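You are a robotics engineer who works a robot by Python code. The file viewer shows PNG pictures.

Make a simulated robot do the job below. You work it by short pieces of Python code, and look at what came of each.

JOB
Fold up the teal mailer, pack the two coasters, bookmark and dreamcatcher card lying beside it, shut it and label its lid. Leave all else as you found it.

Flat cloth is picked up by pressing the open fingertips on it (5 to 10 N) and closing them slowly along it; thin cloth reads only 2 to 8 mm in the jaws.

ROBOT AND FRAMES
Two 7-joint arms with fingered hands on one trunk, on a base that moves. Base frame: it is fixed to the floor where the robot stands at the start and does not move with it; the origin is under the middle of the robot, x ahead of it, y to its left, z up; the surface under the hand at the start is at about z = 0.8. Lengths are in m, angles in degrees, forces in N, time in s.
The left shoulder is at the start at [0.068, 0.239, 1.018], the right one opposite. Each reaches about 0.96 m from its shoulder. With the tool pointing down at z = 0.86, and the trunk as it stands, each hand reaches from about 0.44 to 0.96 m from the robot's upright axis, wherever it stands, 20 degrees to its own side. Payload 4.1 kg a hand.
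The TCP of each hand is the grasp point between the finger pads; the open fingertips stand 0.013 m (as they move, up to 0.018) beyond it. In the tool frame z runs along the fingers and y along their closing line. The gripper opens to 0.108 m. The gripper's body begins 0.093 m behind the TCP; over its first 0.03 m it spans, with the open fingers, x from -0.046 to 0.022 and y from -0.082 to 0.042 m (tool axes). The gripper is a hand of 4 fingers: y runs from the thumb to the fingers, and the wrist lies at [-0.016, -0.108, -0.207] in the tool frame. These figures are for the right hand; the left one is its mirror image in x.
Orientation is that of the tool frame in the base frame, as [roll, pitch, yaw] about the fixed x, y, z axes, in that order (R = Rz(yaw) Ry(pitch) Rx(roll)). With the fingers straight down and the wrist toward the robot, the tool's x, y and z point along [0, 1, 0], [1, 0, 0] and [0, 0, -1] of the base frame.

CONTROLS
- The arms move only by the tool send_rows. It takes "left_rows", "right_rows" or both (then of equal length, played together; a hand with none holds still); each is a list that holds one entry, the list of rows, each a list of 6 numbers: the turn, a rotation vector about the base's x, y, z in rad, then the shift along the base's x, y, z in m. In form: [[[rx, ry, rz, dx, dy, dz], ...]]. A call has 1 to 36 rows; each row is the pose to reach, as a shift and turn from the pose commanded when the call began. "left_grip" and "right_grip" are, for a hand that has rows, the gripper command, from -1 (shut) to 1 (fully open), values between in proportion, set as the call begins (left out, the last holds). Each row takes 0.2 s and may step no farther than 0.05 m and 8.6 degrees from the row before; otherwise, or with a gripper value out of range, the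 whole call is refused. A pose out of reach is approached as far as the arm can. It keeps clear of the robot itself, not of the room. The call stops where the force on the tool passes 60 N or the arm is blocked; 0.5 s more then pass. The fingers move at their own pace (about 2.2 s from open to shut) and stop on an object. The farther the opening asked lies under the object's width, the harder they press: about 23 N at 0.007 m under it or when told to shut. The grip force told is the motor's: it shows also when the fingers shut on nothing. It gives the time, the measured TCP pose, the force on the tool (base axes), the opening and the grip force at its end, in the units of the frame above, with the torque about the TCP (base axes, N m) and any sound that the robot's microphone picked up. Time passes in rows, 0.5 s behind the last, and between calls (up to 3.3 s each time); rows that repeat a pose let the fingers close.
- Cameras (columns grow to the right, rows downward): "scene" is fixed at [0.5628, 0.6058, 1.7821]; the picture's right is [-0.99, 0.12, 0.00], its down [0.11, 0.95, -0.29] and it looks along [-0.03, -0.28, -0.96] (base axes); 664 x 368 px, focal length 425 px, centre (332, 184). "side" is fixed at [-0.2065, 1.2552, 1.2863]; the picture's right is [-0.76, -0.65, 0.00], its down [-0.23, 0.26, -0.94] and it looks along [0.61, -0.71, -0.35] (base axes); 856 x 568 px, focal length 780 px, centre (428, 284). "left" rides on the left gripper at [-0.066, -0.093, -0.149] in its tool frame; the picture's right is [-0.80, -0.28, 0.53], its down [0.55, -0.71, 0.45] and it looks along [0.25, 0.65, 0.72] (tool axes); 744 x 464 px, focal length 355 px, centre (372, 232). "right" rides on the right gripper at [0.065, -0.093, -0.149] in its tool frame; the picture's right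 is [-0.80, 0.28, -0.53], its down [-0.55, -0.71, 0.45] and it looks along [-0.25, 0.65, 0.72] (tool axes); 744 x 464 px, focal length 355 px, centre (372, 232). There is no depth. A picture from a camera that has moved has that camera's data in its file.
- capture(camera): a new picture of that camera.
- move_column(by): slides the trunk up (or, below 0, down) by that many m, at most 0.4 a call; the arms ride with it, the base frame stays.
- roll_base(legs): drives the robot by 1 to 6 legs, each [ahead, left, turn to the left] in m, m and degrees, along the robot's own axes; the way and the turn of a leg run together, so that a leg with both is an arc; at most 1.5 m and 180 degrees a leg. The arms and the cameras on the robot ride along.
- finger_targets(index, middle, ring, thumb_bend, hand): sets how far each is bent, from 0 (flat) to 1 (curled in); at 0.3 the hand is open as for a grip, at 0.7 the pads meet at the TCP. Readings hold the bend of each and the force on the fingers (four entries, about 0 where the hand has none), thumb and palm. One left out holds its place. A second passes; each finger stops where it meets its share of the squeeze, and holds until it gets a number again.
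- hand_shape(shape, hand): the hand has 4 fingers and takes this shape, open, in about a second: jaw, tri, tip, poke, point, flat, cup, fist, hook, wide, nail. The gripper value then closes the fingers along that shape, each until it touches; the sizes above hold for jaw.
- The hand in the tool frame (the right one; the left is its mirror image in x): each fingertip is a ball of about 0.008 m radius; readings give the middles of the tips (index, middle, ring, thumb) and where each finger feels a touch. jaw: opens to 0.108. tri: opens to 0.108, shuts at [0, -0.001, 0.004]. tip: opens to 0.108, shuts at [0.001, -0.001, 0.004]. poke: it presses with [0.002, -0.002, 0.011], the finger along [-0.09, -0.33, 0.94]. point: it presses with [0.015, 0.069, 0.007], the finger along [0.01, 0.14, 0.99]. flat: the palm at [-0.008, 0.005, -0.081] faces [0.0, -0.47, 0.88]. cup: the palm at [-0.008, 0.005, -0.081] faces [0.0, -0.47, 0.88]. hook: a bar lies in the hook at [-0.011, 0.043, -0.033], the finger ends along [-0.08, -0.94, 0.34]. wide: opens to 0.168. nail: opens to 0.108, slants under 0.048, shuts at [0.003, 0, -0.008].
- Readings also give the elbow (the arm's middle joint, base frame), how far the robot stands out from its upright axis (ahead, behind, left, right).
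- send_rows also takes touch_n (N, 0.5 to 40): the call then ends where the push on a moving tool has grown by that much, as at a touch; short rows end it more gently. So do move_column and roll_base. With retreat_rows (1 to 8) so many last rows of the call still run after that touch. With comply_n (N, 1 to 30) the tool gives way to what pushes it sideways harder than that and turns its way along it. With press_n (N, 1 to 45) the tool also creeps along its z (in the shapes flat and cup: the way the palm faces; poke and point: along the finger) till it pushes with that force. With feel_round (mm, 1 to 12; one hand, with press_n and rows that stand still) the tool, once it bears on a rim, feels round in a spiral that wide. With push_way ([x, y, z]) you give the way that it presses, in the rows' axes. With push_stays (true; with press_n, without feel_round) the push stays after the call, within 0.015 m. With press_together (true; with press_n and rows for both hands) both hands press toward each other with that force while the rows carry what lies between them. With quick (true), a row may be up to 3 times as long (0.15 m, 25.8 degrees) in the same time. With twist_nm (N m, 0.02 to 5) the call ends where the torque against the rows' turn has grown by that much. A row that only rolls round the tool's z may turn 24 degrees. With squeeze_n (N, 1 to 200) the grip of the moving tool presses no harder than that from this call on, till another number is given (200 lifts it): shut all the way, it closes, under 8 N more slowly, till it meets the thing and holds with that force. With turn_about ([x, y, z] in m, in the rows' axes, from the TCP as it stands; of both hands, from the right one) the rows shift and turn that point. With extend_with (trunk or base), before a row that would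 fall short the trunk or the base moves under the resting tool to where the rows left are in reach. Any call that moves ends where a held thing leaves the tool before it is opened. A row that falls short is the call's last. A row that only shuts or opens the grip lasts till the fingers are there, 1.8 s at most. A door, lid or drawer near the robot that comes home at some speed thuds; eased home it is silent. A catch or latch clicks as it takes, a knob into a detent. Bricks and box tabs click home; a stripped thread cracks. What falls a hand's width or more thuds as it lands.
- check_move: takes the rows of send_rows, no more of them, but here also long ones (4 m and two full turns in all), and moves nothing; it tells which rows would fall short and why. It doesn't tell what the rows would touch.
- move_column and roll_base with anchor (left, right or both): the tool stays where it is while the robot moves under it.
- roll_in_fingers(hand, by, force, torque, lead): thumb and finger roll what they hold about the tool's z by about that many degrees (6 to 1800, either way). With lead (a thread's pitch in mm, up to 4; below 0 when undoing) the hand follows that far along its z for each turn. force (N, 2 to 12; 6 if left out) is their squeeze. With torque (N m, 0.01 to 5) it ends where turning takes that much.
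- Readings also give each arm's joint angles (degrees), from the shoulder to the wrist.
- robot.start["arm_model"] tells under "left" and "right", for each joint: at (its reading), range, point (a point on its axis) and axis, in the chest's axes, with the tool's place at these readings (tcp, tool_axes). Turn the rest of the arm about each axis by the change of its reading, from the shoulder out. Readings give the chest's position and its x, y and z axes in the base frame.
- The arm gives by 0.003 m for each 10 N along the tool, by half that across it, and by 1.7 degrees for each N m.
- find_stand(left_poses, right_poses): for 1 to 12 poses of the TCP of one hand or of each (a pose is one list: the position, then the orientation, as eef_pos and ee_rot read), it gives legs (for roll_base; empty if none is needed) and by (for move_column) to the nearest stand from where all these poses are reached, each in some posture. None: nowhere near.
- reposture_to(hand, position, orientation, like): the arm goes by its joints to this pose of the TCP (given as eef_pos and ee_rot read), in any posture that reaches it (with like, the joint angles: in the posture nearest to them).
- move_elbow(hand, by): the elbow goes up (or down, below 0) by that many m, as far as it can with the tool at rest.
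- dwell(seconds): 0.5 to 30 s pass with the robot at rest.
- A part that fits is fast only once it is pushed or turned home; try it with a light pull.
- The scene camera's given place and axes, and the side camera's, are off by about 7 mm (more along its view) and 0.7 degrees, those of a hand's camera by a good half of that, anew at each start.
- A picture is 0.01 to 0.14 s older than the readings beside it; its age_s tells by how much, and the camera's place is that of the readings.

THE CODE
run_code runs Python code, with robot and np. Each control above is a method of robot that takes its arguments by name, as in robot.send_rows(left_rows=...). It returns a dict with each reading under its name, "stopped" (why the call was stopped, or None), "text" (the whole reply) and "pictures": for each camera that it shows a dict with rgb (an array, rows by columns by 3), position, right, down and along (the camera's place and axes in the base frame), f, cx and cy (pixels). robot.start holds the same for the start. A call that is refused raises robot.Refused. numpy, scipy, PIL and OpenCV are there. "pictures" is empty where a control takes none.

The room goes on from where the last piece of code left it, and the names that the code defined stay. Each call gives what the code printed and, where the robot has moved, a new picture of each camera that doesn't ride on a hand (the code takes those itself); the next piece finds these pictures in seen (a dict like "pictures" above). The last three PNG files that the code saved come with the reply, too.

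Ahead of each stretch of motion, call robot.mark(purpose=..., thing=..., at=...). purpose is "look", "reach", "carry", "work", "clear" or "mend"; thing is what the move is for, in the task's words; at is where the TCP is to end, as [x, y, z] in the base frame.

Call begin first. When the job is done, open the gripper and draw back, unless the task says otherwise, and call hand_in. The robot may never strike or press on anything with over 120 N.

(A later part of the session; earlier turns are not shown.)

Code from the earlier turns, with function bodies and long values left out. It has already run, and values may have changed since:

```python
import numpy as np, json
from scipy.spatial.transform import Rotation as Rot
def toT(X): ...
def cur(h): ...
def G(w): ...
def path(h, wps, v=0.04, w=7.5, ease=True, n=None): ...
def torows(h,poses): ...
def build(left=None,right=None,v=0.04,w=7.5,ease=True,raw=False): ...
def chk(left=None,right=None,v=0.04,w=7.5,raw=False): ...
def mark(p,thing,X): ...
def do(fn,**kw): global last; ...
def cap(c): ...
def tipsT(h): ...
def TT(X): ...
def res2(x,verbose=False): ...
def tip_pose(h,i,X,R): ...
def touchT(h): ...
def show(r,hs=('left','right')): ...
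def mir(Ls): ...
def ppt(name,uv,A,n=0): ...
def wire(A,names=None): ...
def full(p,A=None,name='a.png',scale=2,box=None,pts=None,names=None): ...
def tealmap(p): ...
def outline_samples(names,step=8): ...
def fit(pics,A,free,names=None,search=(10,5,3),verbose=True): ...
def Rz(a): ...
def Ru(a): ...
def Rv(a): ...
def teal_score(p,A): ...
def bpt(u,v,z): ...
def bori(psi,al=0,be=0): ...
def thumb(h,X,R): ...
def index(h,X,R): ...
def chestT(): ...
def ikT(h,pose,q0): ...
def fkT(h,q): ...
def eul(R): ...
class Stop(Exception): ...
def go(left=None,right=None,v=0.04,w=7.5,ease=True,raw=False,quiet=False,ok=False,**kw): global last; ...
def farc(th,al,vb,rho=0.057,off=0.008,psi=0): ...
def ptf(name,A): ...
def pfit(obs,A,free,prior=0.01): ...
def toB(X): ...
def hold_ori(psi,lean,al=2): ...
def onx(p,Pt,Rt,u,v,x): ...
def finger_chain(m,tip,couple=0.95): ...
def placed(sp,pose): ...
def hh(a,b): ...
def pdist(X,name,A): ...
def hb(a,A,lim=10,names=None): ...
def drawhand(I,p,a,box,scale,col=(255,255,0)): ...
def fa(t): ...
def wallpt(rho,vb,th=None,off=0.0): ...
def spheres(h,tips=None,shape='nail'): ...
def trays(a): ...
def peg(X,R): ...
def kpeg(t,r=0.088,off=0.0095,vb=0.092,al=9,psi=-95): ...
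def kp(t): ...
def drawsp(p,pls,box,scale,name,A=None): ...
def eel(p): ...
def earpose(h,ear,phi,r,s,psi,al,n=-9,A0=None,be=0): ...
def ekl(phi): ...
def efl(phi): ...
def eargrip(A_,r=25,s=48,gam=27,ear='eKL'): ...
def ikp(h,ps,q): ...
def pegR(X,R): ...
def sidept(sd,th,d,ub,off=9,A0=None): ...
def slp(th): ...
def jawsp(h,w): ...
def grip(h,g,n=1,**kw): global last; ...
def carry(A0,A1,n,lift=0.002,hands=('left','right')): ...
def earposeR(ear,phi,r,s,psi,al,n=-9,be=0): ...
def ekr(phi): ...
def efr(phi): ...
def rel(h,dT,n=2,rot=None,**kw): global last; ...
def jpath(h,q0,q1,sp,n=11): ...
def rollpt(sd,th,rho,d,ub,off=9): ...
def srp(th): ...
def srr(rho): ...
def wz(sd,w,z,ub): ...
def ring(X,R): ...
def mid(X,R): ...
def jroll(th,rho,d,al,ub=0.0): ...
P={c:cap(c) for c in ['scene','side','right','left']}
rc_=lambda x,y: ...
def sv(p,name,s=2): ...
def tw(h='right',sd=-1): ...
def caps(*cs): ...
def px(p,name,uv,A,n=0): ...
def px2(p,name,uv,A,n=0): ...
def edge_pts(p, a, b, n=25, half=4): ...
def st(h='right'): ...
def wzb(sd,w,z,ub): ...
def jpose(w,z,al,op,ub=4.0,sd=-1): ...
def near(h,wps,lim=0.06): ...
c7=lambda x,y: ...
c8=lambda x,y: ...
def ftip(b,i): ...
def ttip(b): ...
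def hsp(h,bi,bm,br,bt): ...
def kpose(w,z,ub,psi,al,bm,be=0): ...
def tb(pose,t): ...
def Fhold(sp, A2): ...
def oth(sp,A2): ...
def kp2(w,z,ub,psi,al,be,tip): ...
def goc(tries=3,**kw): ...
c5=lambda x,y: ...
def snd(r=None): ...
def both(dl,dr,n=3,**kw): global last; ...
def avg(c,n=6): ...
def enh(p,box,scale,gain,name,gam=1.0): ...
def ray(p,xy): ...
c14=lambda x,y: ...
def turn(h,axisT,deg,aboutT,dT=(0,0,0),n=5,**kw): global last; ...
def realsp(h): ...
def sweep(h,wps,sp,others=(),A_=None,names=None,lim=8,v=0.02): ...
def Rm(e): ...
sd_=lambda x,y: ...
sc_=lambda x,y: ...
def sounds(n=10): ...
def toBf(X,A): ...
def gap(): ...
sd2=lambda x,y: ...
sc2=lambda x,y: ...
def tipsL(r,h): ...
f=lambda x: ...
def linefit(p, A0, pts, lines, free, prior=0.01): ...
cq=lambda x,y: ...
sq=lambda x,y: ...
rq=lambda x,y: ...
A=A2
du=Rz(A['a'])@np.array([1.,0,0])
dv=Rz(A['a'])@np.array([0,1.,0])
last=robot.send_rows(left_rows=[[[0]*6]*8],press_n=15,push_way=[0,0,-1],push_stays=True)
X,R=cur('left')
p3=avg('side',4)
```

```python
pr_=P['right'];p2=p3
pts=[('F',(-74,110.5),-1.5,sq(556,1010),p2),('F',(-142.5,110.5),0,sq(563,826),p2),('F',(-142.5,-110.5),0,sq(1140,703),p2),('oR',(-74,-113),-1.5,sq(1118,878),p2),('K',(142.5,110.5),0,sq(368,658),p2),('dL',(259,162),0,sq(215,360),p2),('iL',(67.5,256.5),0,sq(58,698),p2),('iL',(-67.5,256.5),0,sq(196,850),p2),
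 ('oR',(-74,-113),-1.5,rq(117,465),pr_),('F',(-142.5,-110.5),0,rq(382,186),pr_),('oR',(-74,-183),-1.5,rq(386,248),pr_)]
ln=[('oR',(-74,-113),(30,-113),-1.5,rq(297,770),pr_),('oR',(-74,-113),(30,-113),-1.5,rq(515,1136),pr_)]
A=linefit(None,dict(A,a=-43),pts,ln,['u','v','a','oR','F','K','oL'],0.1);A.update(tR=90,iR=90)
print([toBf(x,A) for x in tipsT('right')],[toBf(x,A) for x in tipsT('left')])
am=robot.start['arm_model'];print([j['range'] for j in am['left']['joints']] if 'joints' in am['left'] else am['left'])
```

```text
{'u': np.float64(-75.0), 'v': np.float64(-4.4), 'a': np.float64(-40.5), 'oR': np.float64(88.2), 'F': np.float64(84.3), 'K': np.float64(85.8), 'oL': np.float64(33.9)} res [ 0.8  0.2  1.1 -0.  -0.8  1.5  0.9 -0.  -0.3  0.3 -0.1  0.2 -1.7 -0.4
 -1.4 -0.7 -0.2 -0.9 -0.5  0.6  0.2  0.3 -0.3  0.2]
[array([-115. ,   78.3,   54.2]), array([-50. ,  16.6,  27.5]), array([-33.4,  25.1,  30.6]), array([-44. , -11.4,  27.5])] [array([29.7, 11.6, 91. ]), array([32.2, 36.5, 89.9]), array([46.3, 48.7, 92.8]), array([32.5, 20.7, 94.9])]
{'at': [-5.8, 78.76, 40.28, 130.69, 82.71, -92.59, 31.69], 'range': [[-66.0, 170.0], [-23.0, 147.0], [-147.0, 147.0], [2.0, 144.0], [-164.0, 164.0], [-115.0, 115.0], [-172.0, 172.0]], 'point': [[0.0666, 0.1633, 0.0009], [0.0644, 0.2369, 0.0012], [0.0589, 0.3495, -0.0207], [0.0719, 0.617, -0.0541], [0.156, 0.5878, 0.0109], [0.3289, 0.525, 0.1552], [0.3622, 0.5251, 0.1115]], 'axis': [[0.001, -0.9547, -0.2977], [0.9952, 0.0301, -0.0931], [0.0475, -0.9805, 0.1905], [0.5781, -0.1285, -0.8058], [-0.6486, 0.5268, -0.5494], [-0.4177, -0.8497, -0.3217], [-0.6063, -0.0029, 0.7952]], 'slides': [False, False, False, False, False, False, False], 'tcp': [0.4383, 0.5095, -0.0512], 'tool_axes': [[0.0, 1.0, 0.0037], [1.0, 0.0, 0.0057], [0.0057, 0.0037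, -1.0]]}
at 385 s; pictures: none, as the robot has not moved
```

```python
Anow=dict(A)
def setA(A2):
    global A,du,dv
    A=dict(A2);du=Rz(A['a'])@np.array([1.,0,0]);dv=Rz(A['a'])@np.array([0,1.,0])
OP=0.062
def Lway():
    return [(-135,72,40,OP),(-100,108,40,OP),(-55,125,40,OP),(-9,127,40,OP),(25,127,38,OP),(50,105,36,OP),(55,83,33,OP),(56,58,15,0.052),(46,35,0,0.04),(16,30,0,0.008)]
for a_,u_,v_ in ((0,-0.06,-0.03),(15,-0.04,-0.03),(15,-0.04,0.02),(25,-0.03,0.0)):
    setA(dict(Anow,a=a_,u=u_,v=v_));print('---',a_,u_,v_)
    q=np.array(last['left_joint angles']);q=np.array([10,60,20,100,80,-70,0.])
    for w_,z_,al,op in Lway()[::3]+[Lway()[6]]:
        r=ikT('left',jpose(w_,z_,al,op,ub=15,sd=1),q);q=r[0];print(w_,z_,al,q.round(),round(r[1],4),round(r[2]))
    q=np.array(last['right_joint angles'])
    r=ikT('right',jpose(12,55,0,0.008,ub=0,sd=-1),q);print('R pinch',r[0].round(),round(r[1],4),round(r[2]))
setA(Anow)
```

```text
--- 0 -0.06 -0.03
-135 72 40 [ 42.  33.  -9.  45. 111. -95. -93.] 0.0 20
-9 127 40 [ 37.  28. -12.  71. 108. -81. -74.] 0.0 34
55 83 33 [ 39.  24. -21.  73. 101. -73. -71.] 0.0 42
16 30 0 [ 51.  33. -51.  81.  86. -65. -47.] 0.0 50
55 83 33 [ 39.  25. -21.  73. 102. -73. -71.] 0.0 42
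R pinch [ 53.  44. -56.  88.  94. -62. -48.] 0.0 53
--- 15 -0.04 -0.03
-135 72 40 [ 19.  33.  -0.  83. 106. -76. -74.] 0.0 39
-9 127 40 [ 25.  28. -10.  93.  97. -65. -60.] 0.0 50
55 83 33 [ 30.  26. -21.  89.  89. -58. -55.] 0.0 49
16 30 0 [ 46.  35. -50.  90.  73. -60. -26.] 0.0 54
55 83 33 [ 31.  28. -25.  89.  92. -55. -55.] 0.0 51
R pinch [ 60.  33. -53.  63. 101. -77. -74.] 0.0 38
--- 15 -0.04 0.02
-135 72 40 [ 20.  36.   2.  77. 109. -81. -78.] 0.0 34
-9 127 40 [ 24.  30.  -5.  90. 101. -70. -63.] 0.0 45
55 83 33 [ 28.  28. -16.  88.  93. -63. -59.] 0.0 51
16 30 0 [ 44.  39. -47.  91.  76. -61. -31.] 0.0 53
55 83 33 [ 29.  30. -19.  88.  95. -60. -60.] 0.0 53
R pinch [ 62.  29. -54.  63.  99. -75. -70.] 0.0 40
--- 25 -0.03 0.0
-135 72 40 [  7.  32.   4.  98. 101. -68. -67.] 0.0 46
-9 127 40 [ 17.  29.  -9. 103.  89. -56. -51.] 0.0 41
55 83 33 [ 24.  28. -21.  98.  80. -50. -45.] 0.0 46
16 30 0 [ 41.  38. -48.  97.  64. -59. -14.] 0.0 47
55 83 33 [ 27.  35. -31.  98.  86. -41. -43.] 0.0 46
R pinch [ 69.  18. -50.  34.  99. -87. -94.] 0.0 28
at 385 s; pictures: none, as the robot has not moved
```

```python
At=dict(Anow,a=12,u=-0.035,v=-0.03)
setA(At);Lpre=jpose(-160,118,40,OP,ub=15,sd=1);setA(Anow)
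XL,RL=cur('left');XR,RR=cur('right')
print(Lpre[0],XL)
spL=spheres('left',np.array(last['left_fingertips']),'jaw');spR=spheres('right',np.array(last['right_fingertips']),'jaw')
wl=[(XL+[0.005,0.05,0.025],RL),(np.array([-0.10,0.12,0.945]),Rot.from_matrix([RL,Lpre[1]]).mean().as_matrix()),Lpre]
sweep('left',wl,spL,[placed(spR,cur('right')),placed(spR,(XR+[0,0,0.055],RR))],v=0.03,lim=25)
print(trays(placed(jawsp('left',OP),Lpre)))
sweep('right',[(XR+[0,0,0.055],RR)],spR,v=0.012,lim=8)
```

```text
[-0.09267719  0.27020823  0.89722527] [-0.10854194 -0.0892815   0.8933    ]
[-105, -64, 908] [14, 10] {}
[-103, -38, 919] [19, 20] {}
[-103, -10, 926] [20, 23] {}
[-102, 18, 933] [37, 39] {}
[-101, 47, 938] [62, 60] {}
[-101, 76, 942] [88, 68] {}
[-100, 105, 945] [109, 81] {}
[-100, 133, 945] [125, 98] {}
[-99, 161, 941] [141, 119] {}
[-97, 188, 934] [158, 141] {}
[-96, 216, 924] [177, 165] {}
[-94, 243, 912] [198, 190] {}
[-93, 270, 897] [220, 216] {}
{}
[-187, -55, 843] [] {'eFR': (6, 't3'), 'oR': (2, 't3'), 'iR': (2, 'm3')}
[-187, -55, 854] [] {'eFR': (6, 't3'), 'oR': (2, 't3'), 'iR': (3, 'm3')}
[-187, -55, 865] [] {'eFR': (6, 't3'), 'oR': (1, 't3'), 'tR': (5, 't3'), 'iR': (3, 'm3')}
[-187, -55, 876] [] {'eFR': (6, 't3'), 'oR': (1, 't3'), 'tR': (1, 't3'), 'iR': (4, 'm3')}
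[-187, -55, 887] [] {'oR': (7, 't3'), 'tR': (7, 't3')}
at 385 s; pictures: none, as the robot has not moved
```

```python
mark('reach','teal mailer left wall',Lpre[0])
pl=path('left',wl,0.04,7.5,True);N=len(pl)
pr=[(XR+(np.array([0,0,0.058])-dv*0.001)*np.clip((k-1)/(N-4),0,1),RR) for k in range(N)]
go(left=pl,right=pr,raw=True,left_grip=G(OP))
Rg=jpose(15+7,56,0,0.030,ub=6,sd=-1);print(Rg[0],[tb(Rg,x) for x in ([0.009,0.023,0.004],[-0.028,0.023,0],[0,-0.023,0.003])])
Rg=(wzb(-1,2,60,-4),bori(90,0));print([tb(Rg,np.array(x)) for x in ([0.009,0.023,0.004],[-0.028,0.023,0],[0,-0.023,0.003])])
wr=[(Rg[0]+[0,0,0.03],Rg[1]),Rg]
sweep('right',wr,jawsp('right',0.03),v=0.015,lim=10)
```

```text
t 389.3 stopped: None
  left T [-90.1 269.2 895.2] rot [139.8, 0.2, 28.9] F [-1.  -0.5 -0.8] w 0.0616 ff [0.0, 0.1, 0.1, 0.1, 0.0, 0.1] q [31.8, 55.6, -31.7, 76.9, 140.7, -63.1, -87.5]
  right T [-188.3  -56.4  890.9] rot [178.0, 0.1, -171.5] F [-1.6  0.1 -0.1] w 0.1021 ff [0.1, 0.1, 0.0, 0.0, 0.1, 0.0] q [52.2, 50.4, -67.8, 119.7, 69.6, -48.4, -6.0]
[-0.15133656 -0.08907272  0.8613    ] [array([-12. ,  22. ,  56.3]), array([25. , 22. , 60.3]), array([ -3. , -24. ,  57.3])]
[array([-13.,  25.,  56.]), array([24., 25., 60.]), array([ -4., -21.,  57.])]
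[-179, -64, 891] [] {}
[-171, -70, 891] [] {}
[-164, -76, 891] [] {}
[-158, -80, 891] [] {}
[-153, -84, 891] [] {}
[-151, -86, 891] [] {}
[-150, -86, 891] [] {}
[-150, -86, 880] [] {}
[-150, -86, 861] [] {}
at 389 s; pictures: scene, side
```

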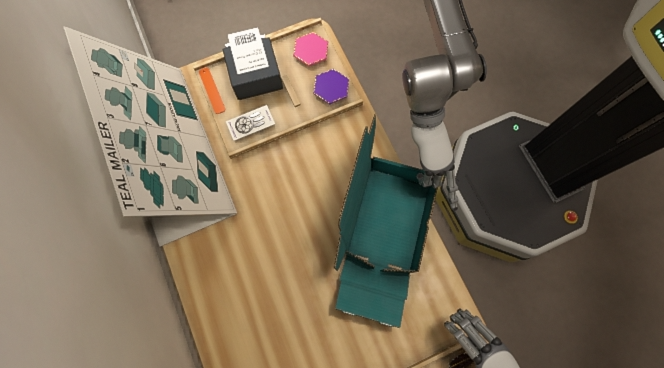

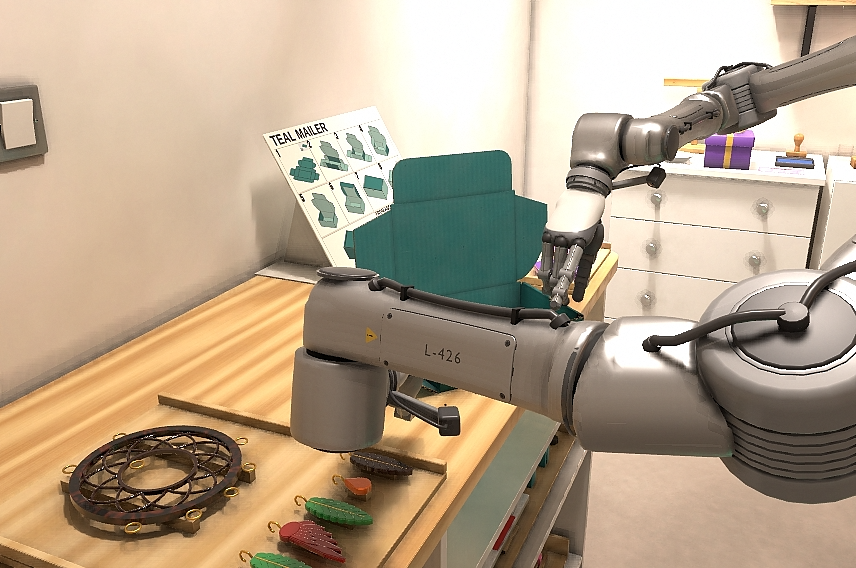

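```python
mark('reach','teal mailer',Rg[0])
go(right=wr,v=0.02,w=7,right_grip=G(0.032))
st('right')
grip('right',-1,squeeze_n=12)
print([toBf(x,A) for x in tipsT('right')])
caps('right','left');sv(P['right'],'a.png',2);sv(P['left'],'b.png',2)
```

```text
t 391.1 stopped: None
  left T [-90.1 269.1 895.4] rot [139.8, 0.2, 28.9] F [-0.1 -0.7  0.1] w 0.0616 ff [0.1, 0.1, 0.0, 0.0, 0.0, 0.0] q [31.8, 55.6, -31.7, 76.9, 140.7, -63.1, -87.5]
  right T [-149.9  -86.2  860.4] rot [-179.8, -0.1, 156.3] F [-0.4  0.5  0.4] w 0.032 ff [0.0, 0.1, 0.1, 0.0, 0.1, 0.0] q [42.1, 46.6, -63.4, 117.6, 40.6, -56.3, 29.0]
ff [0.0, 0.1, 0.1, 0.0, 0.1, 0.0] F [-0.5, 0.4, 0.4] w 0.032 [[np.float64(-12.9), np.float64(-88.0), np.float64(55.3)], [np.float64(6.2), np.float64(-87.2), np.float64(54.5)], [np.float64(24.0), np.float64(-86.5), np.float64(58.6)], [np.float64(-2.0), np.float64(-134.2), np.float64(56.5)]]
t 392.8 stopped: None
  left T [-90.3 269.2 895.4] rot [139.8, 0.2, 28.9] F [-0.2 -0.3 -0.8] w 0.0616 ff [0.0, 0.0, 0.1, 0.0, 0.0, 0.1] q [31.8, 55.6, -31.7, 76.9, 140.7, -63.1, -87.5]
  right T [-149.9  -85.   860. ] rot [-179.9, 0.0, 156.4] F [ 0.4 -0.   0.7] w 0.0039 ff [3.5, 4.1, 0.3, 0.0, 8.0, 0.0] q [42.1, 46.7, -63.4, 117.7, 40.5, -56.3, 29.0]
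     touch T [[-154.6, -77.9, 855.9], [-141.7, -89.3, 855.3], None, [-154.8, -91.1, 855.5]]
[array([-12.6,   9.8,  54.6]), array([ 4.2,  9.9, 54.1]), array([23.4, 11.6, 58.6]), array([ -4.7, -11.5,  56.1])]
at 393 s; pictures: scene, side, a.png, b.png
```

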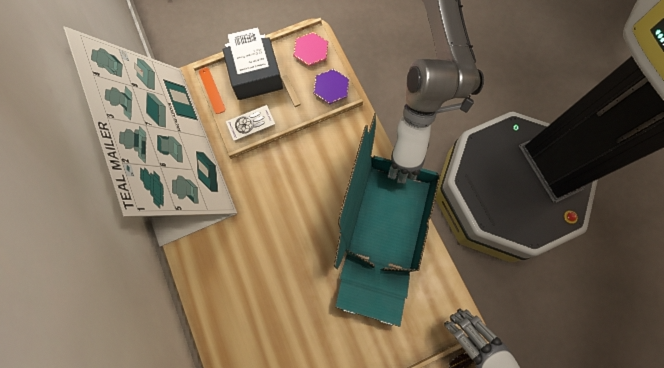

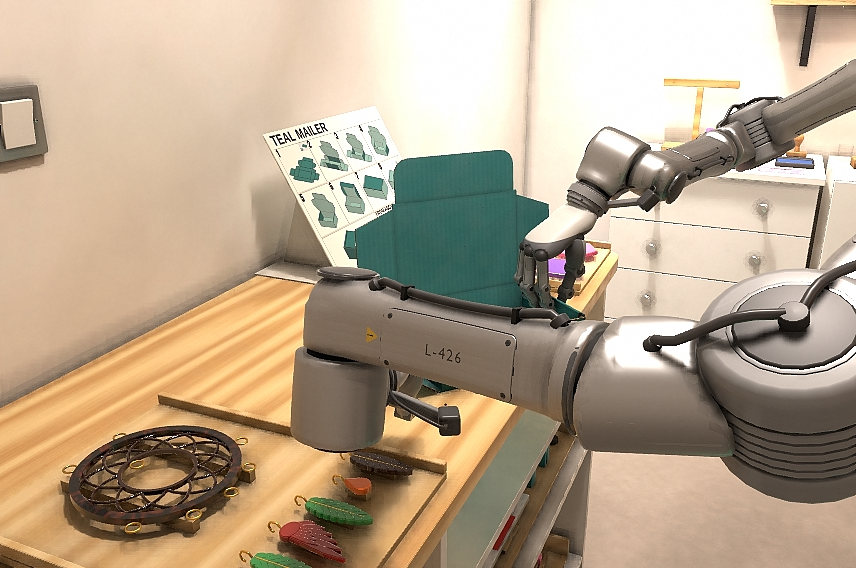

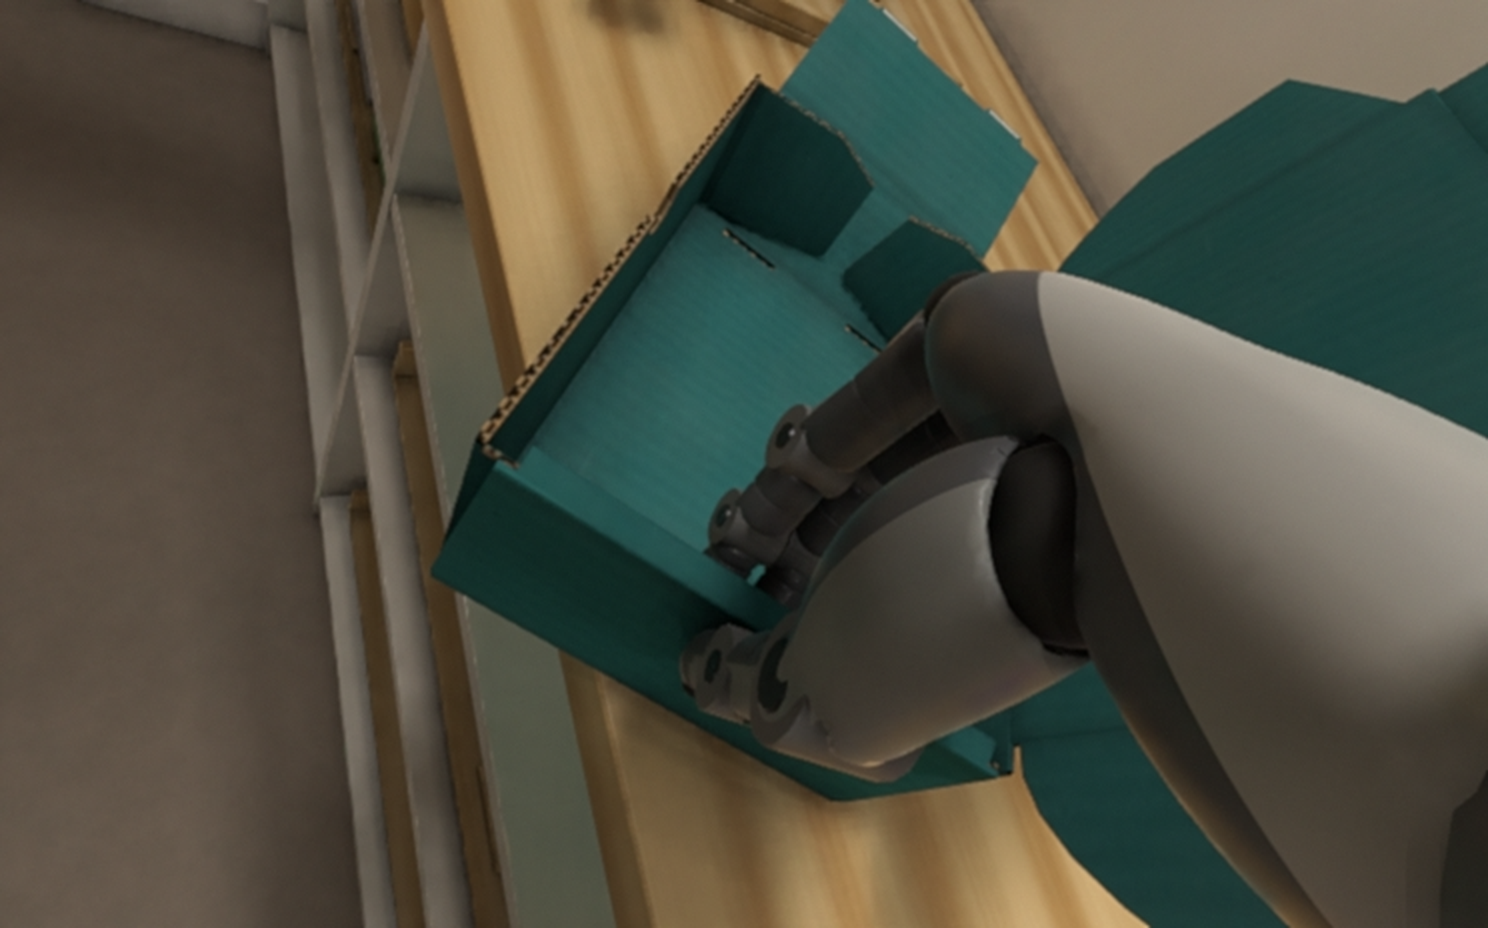

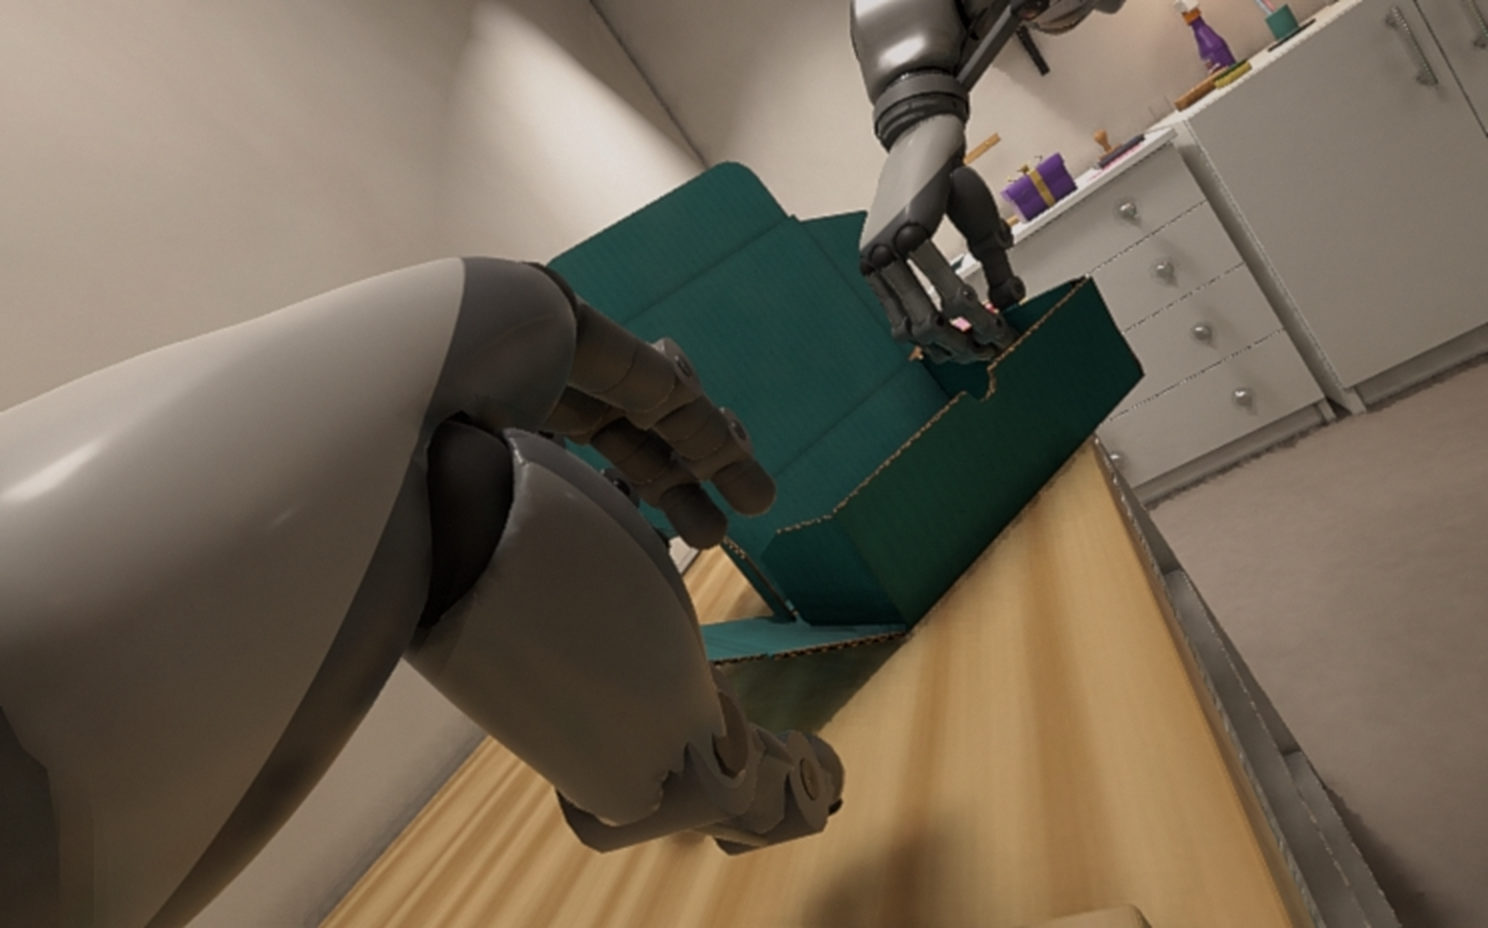

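```python
cw=carry(Anow,At,14,lift=0.0,hands=('right',))['right']
mark('carry','teal mailer',cw[-1][0])
r=goc(right=cw,raw=True,right_grip=-1,squeeze_n=200)
setA(At)
print([toBf(x,A) for x in tipsT('right')])
caps('right','left','scene');full(P['right'],A,'a.png',2);full(P['left'],A,'b.png',2);full(P['scene'],A,'c.png',4,box=(250,100,500,360))
```

```text
t 396.3 stopped: None
  left T [-90.2 269.3 895.4] rot [139.8, 0.2, 28.9] F [-0.2 -0.8  0.5] w 0.0616 ff [0.0, 0.0, 0.0, 0.0, 0.1, 0.1] q [31.7, 55.8, -31.7, 77.3, 140.7, -62.9, -87.4]
  right T [ -15.  -139.2  860.4] rot [-179.9, -0.1, -150.9] F [-0.2 -0.2  0.1] w 0.0015 ff [13.4, 8.0, 0.3, 0.0, 21.7, 0.0] q [63.7, 35.8, -61.2, 64.2, 107.6, -70.7, -72.3]
     touch T [[-21.8, -138.1, 856.7], [-5.0, -136.4, 855.7], None, [-13.3, -146.5, 857.9]]
[array([-9.5,  9.9, 55.6]), array([ 7.8,  8.2, 56.3]), array([24.6,  8.2, 61.2]), array([ -2.8, -10.3,  55.8])]
at 396 s; pictures: scene, side, a.png, b.png, c.png
```

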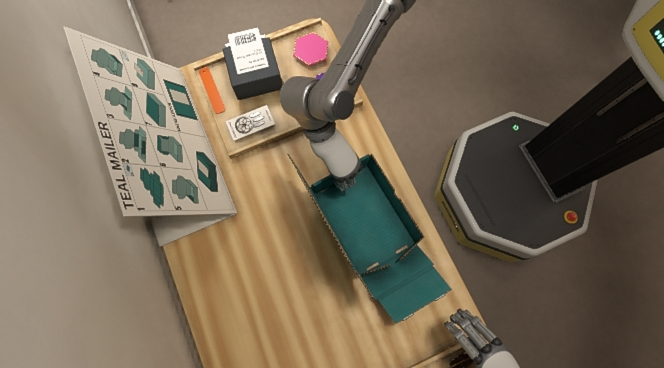

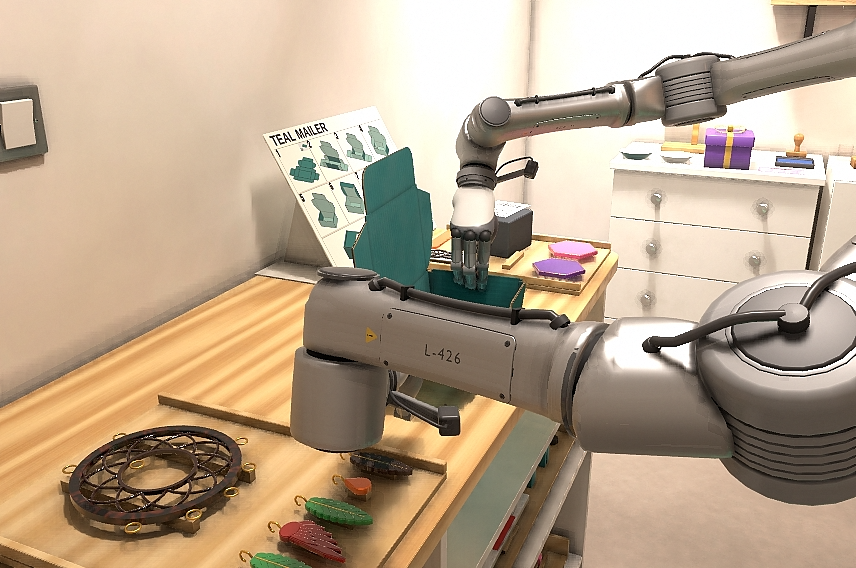

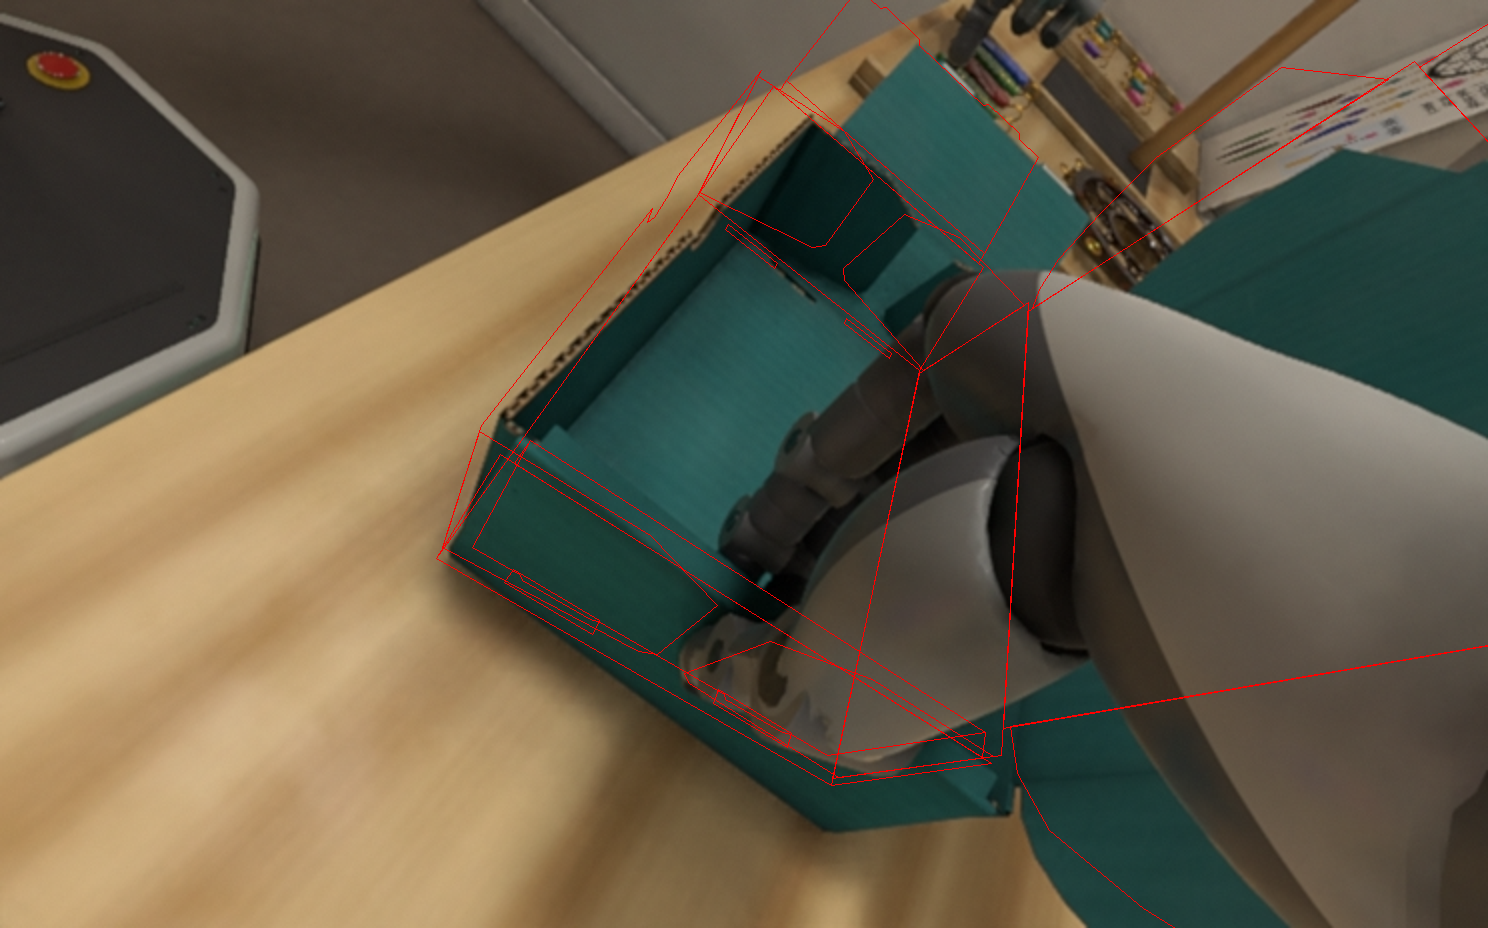

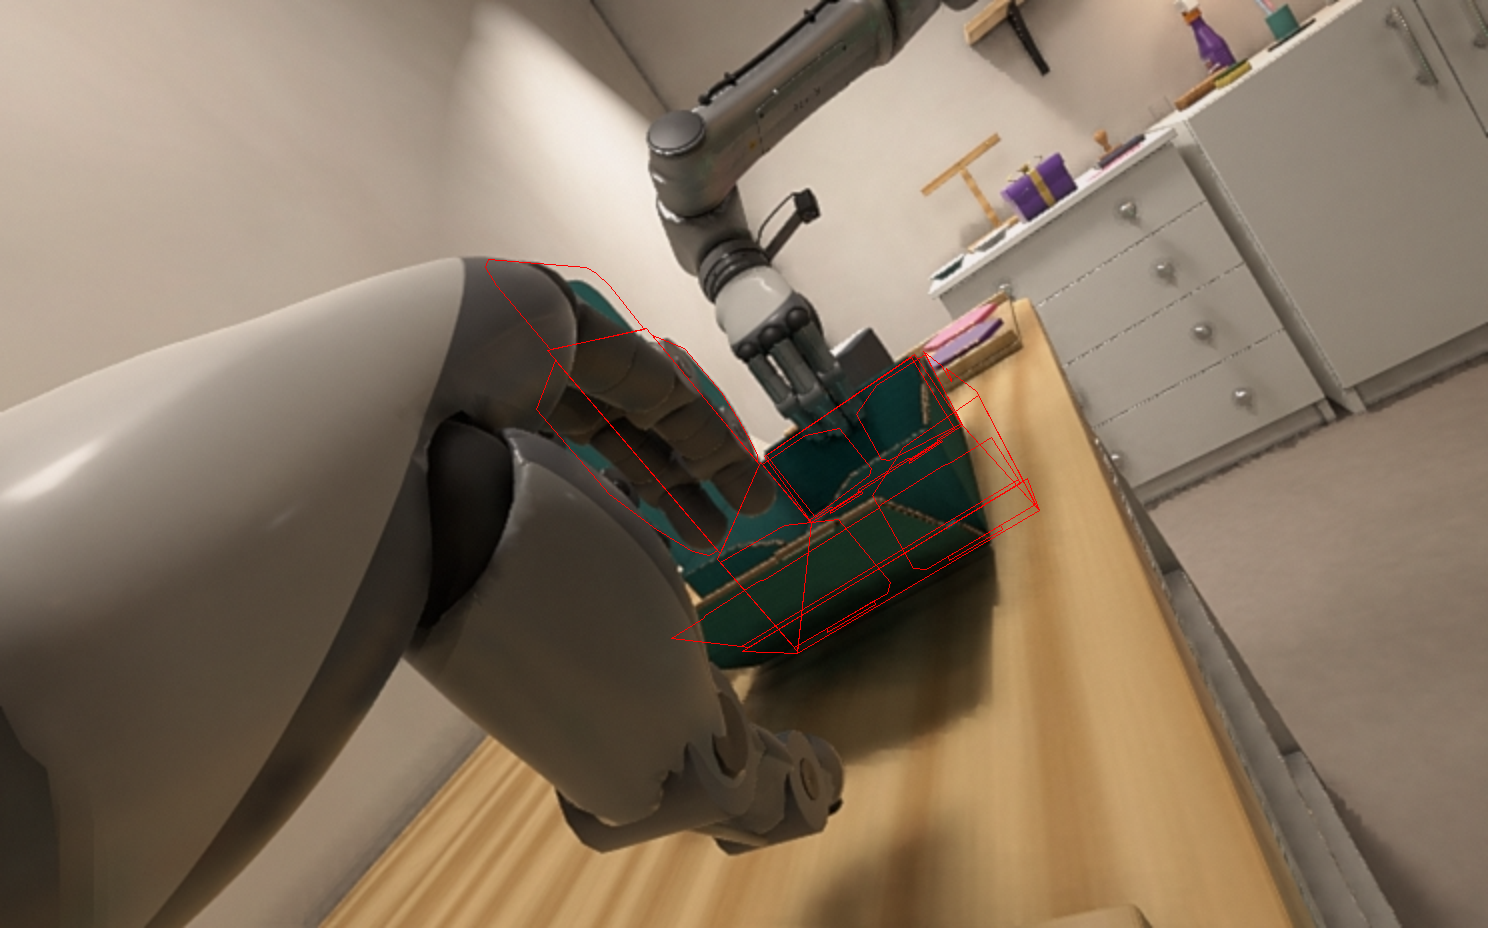

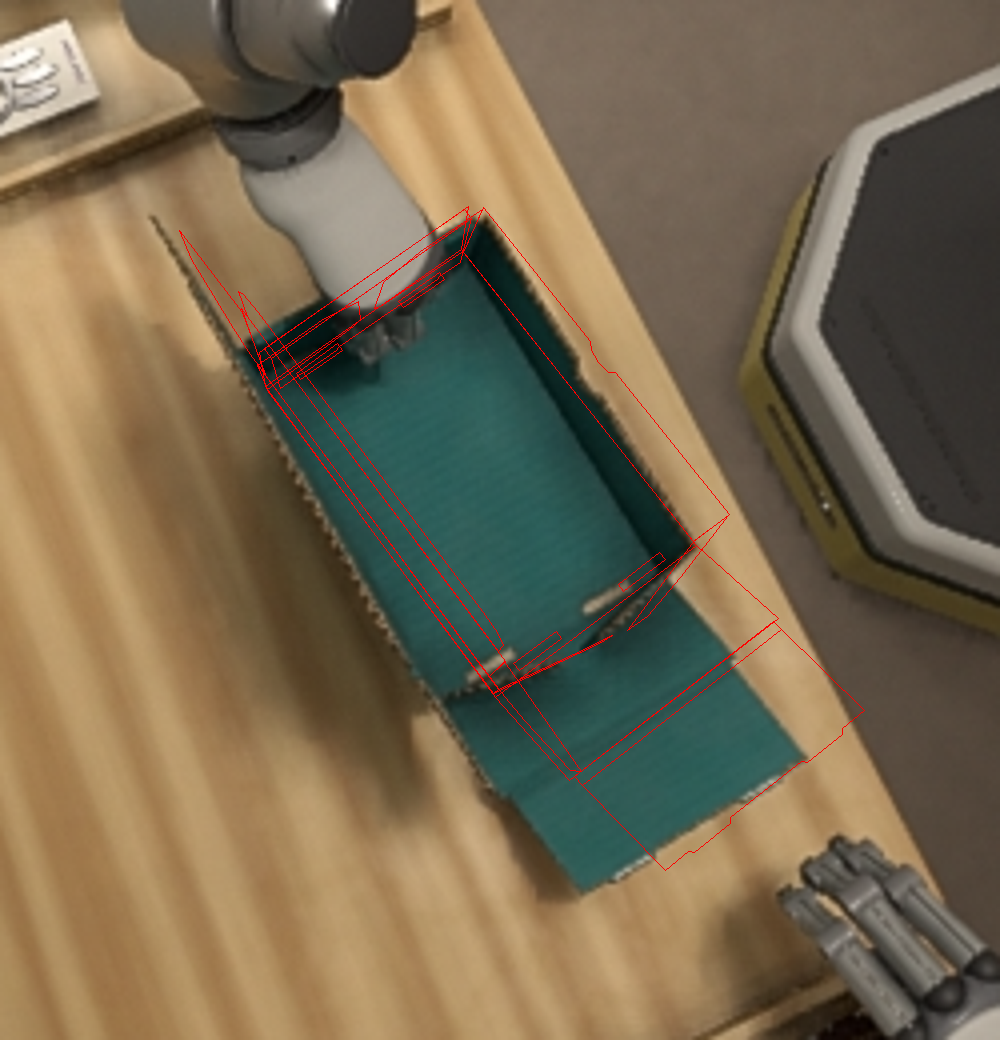

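```python
setA(dict(At,a=5.5,u=-0.0235,v=-0.029))
XR,RR=cur('right')
PK=np.array([0.002,-0.002,0.011])
Rh=bori(80,15,0)
def rpk(ub,vb,z,R): return bpt(ub/1000,vb/1000,0.801+z/1000)-R@PK,R
up=rpk(-20,-40,92,Rh)
mark('reach','teal mailer floor',rpk(-20,-20,2,Rh)[0])
grip('right',G(0.03))
go(right=[(XR+[0,0,0.028],RR),up],v=0.03)
do('hand_shape',shape='poke',hand='right')
print(last['right_fingertips'],last['right_bend'])
caps('right','left','scene','side');full(P['right'],None,'a.png',2);full(P['left'],None,'b.png',2);full(P['scene'],None,'c.png',4,box=(250,100,500,360))
```

```text
t 398.0 stopped: None
  left T [-90.2 269.5 895.3] rot [139.8, 0.2, 28.9] F [0.3 0.5 1. ] w 0.0616 ff [0.1, 0.0, 0.0, 0.0, 0.1, 0.1] q [31.7, 55.8, -31.7, 77.2, 140.7, -62.9, -87.4]
  right T [ -15.3 -138.8  860.3] rot [-179.8, -0.1, -150.9] F [-0.2  0.1  0.5] w 0.0309 ff [0.9, 0.1, 0.1, 0.1, 0.0, 0.0] q [63.6, 35.8, -61.3, 64.3, 107.6, -70.7, -72.1]
     touch T [[-28.0, -123.3, 851.0], None, None, None]
t 399.8 stopped: None
  left T [-90.  269.2 895.2] rot [139.8, 0.2, 28.9] F [-0.1 -0.6  0.1] w 0.0616 ff [0.0, 0.0, 0.0, 0.1, 0.0, 0.0] q [31.8, 55.7, -31.7, 77.1, 140.7, -63.0, -87.5]
  right T [-40.6 -71.8 905. ] rot [164.7, -0.2, -167.8] F [ 0.3 -0.1  0.4] w 0.0285 ff [0.0, 0.0, 0.1, 0.0, 0.0, 0.0] q [57.7, 42.9, -58.2, 84.8, 108.9, -49.7, -51.6]
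t 401.5 stopped: None
  left T [-90.2 269.2 895.4] rot [139.8, 0.2, 28.9] F [-0.4  0.7  0.2] w 0.0616 ff [0.1, 0.1, 0.0, 0.1, 0.1, 0.0] q [31.7, 55.8, -31.7, 77.1, 140.7, -63.0, -87.5]
  right T [-41.4 -69.5 904.5] rot [164.7, -0.1, -167.7] F [ 0.   0.4 -0.1] w 0.0001 ff [0.0, 0.0, 0.1, 0.0, 0.1, 0.0] q [57.7, 42.9, -58.2, 84.8, 109.0, -49.7, -51.7]
[[0.0023, 0.0054, 0.0045], [-0.0086, -0.0048, -0.046], [-0.0271, -0.0086, -0.0532], [0.0073, 0.0006, -0.0425]] [0.69, 0.9, 0.92, 1.0]
at 402 s; pictures: scene, side, a.png, b.png, c.png
```

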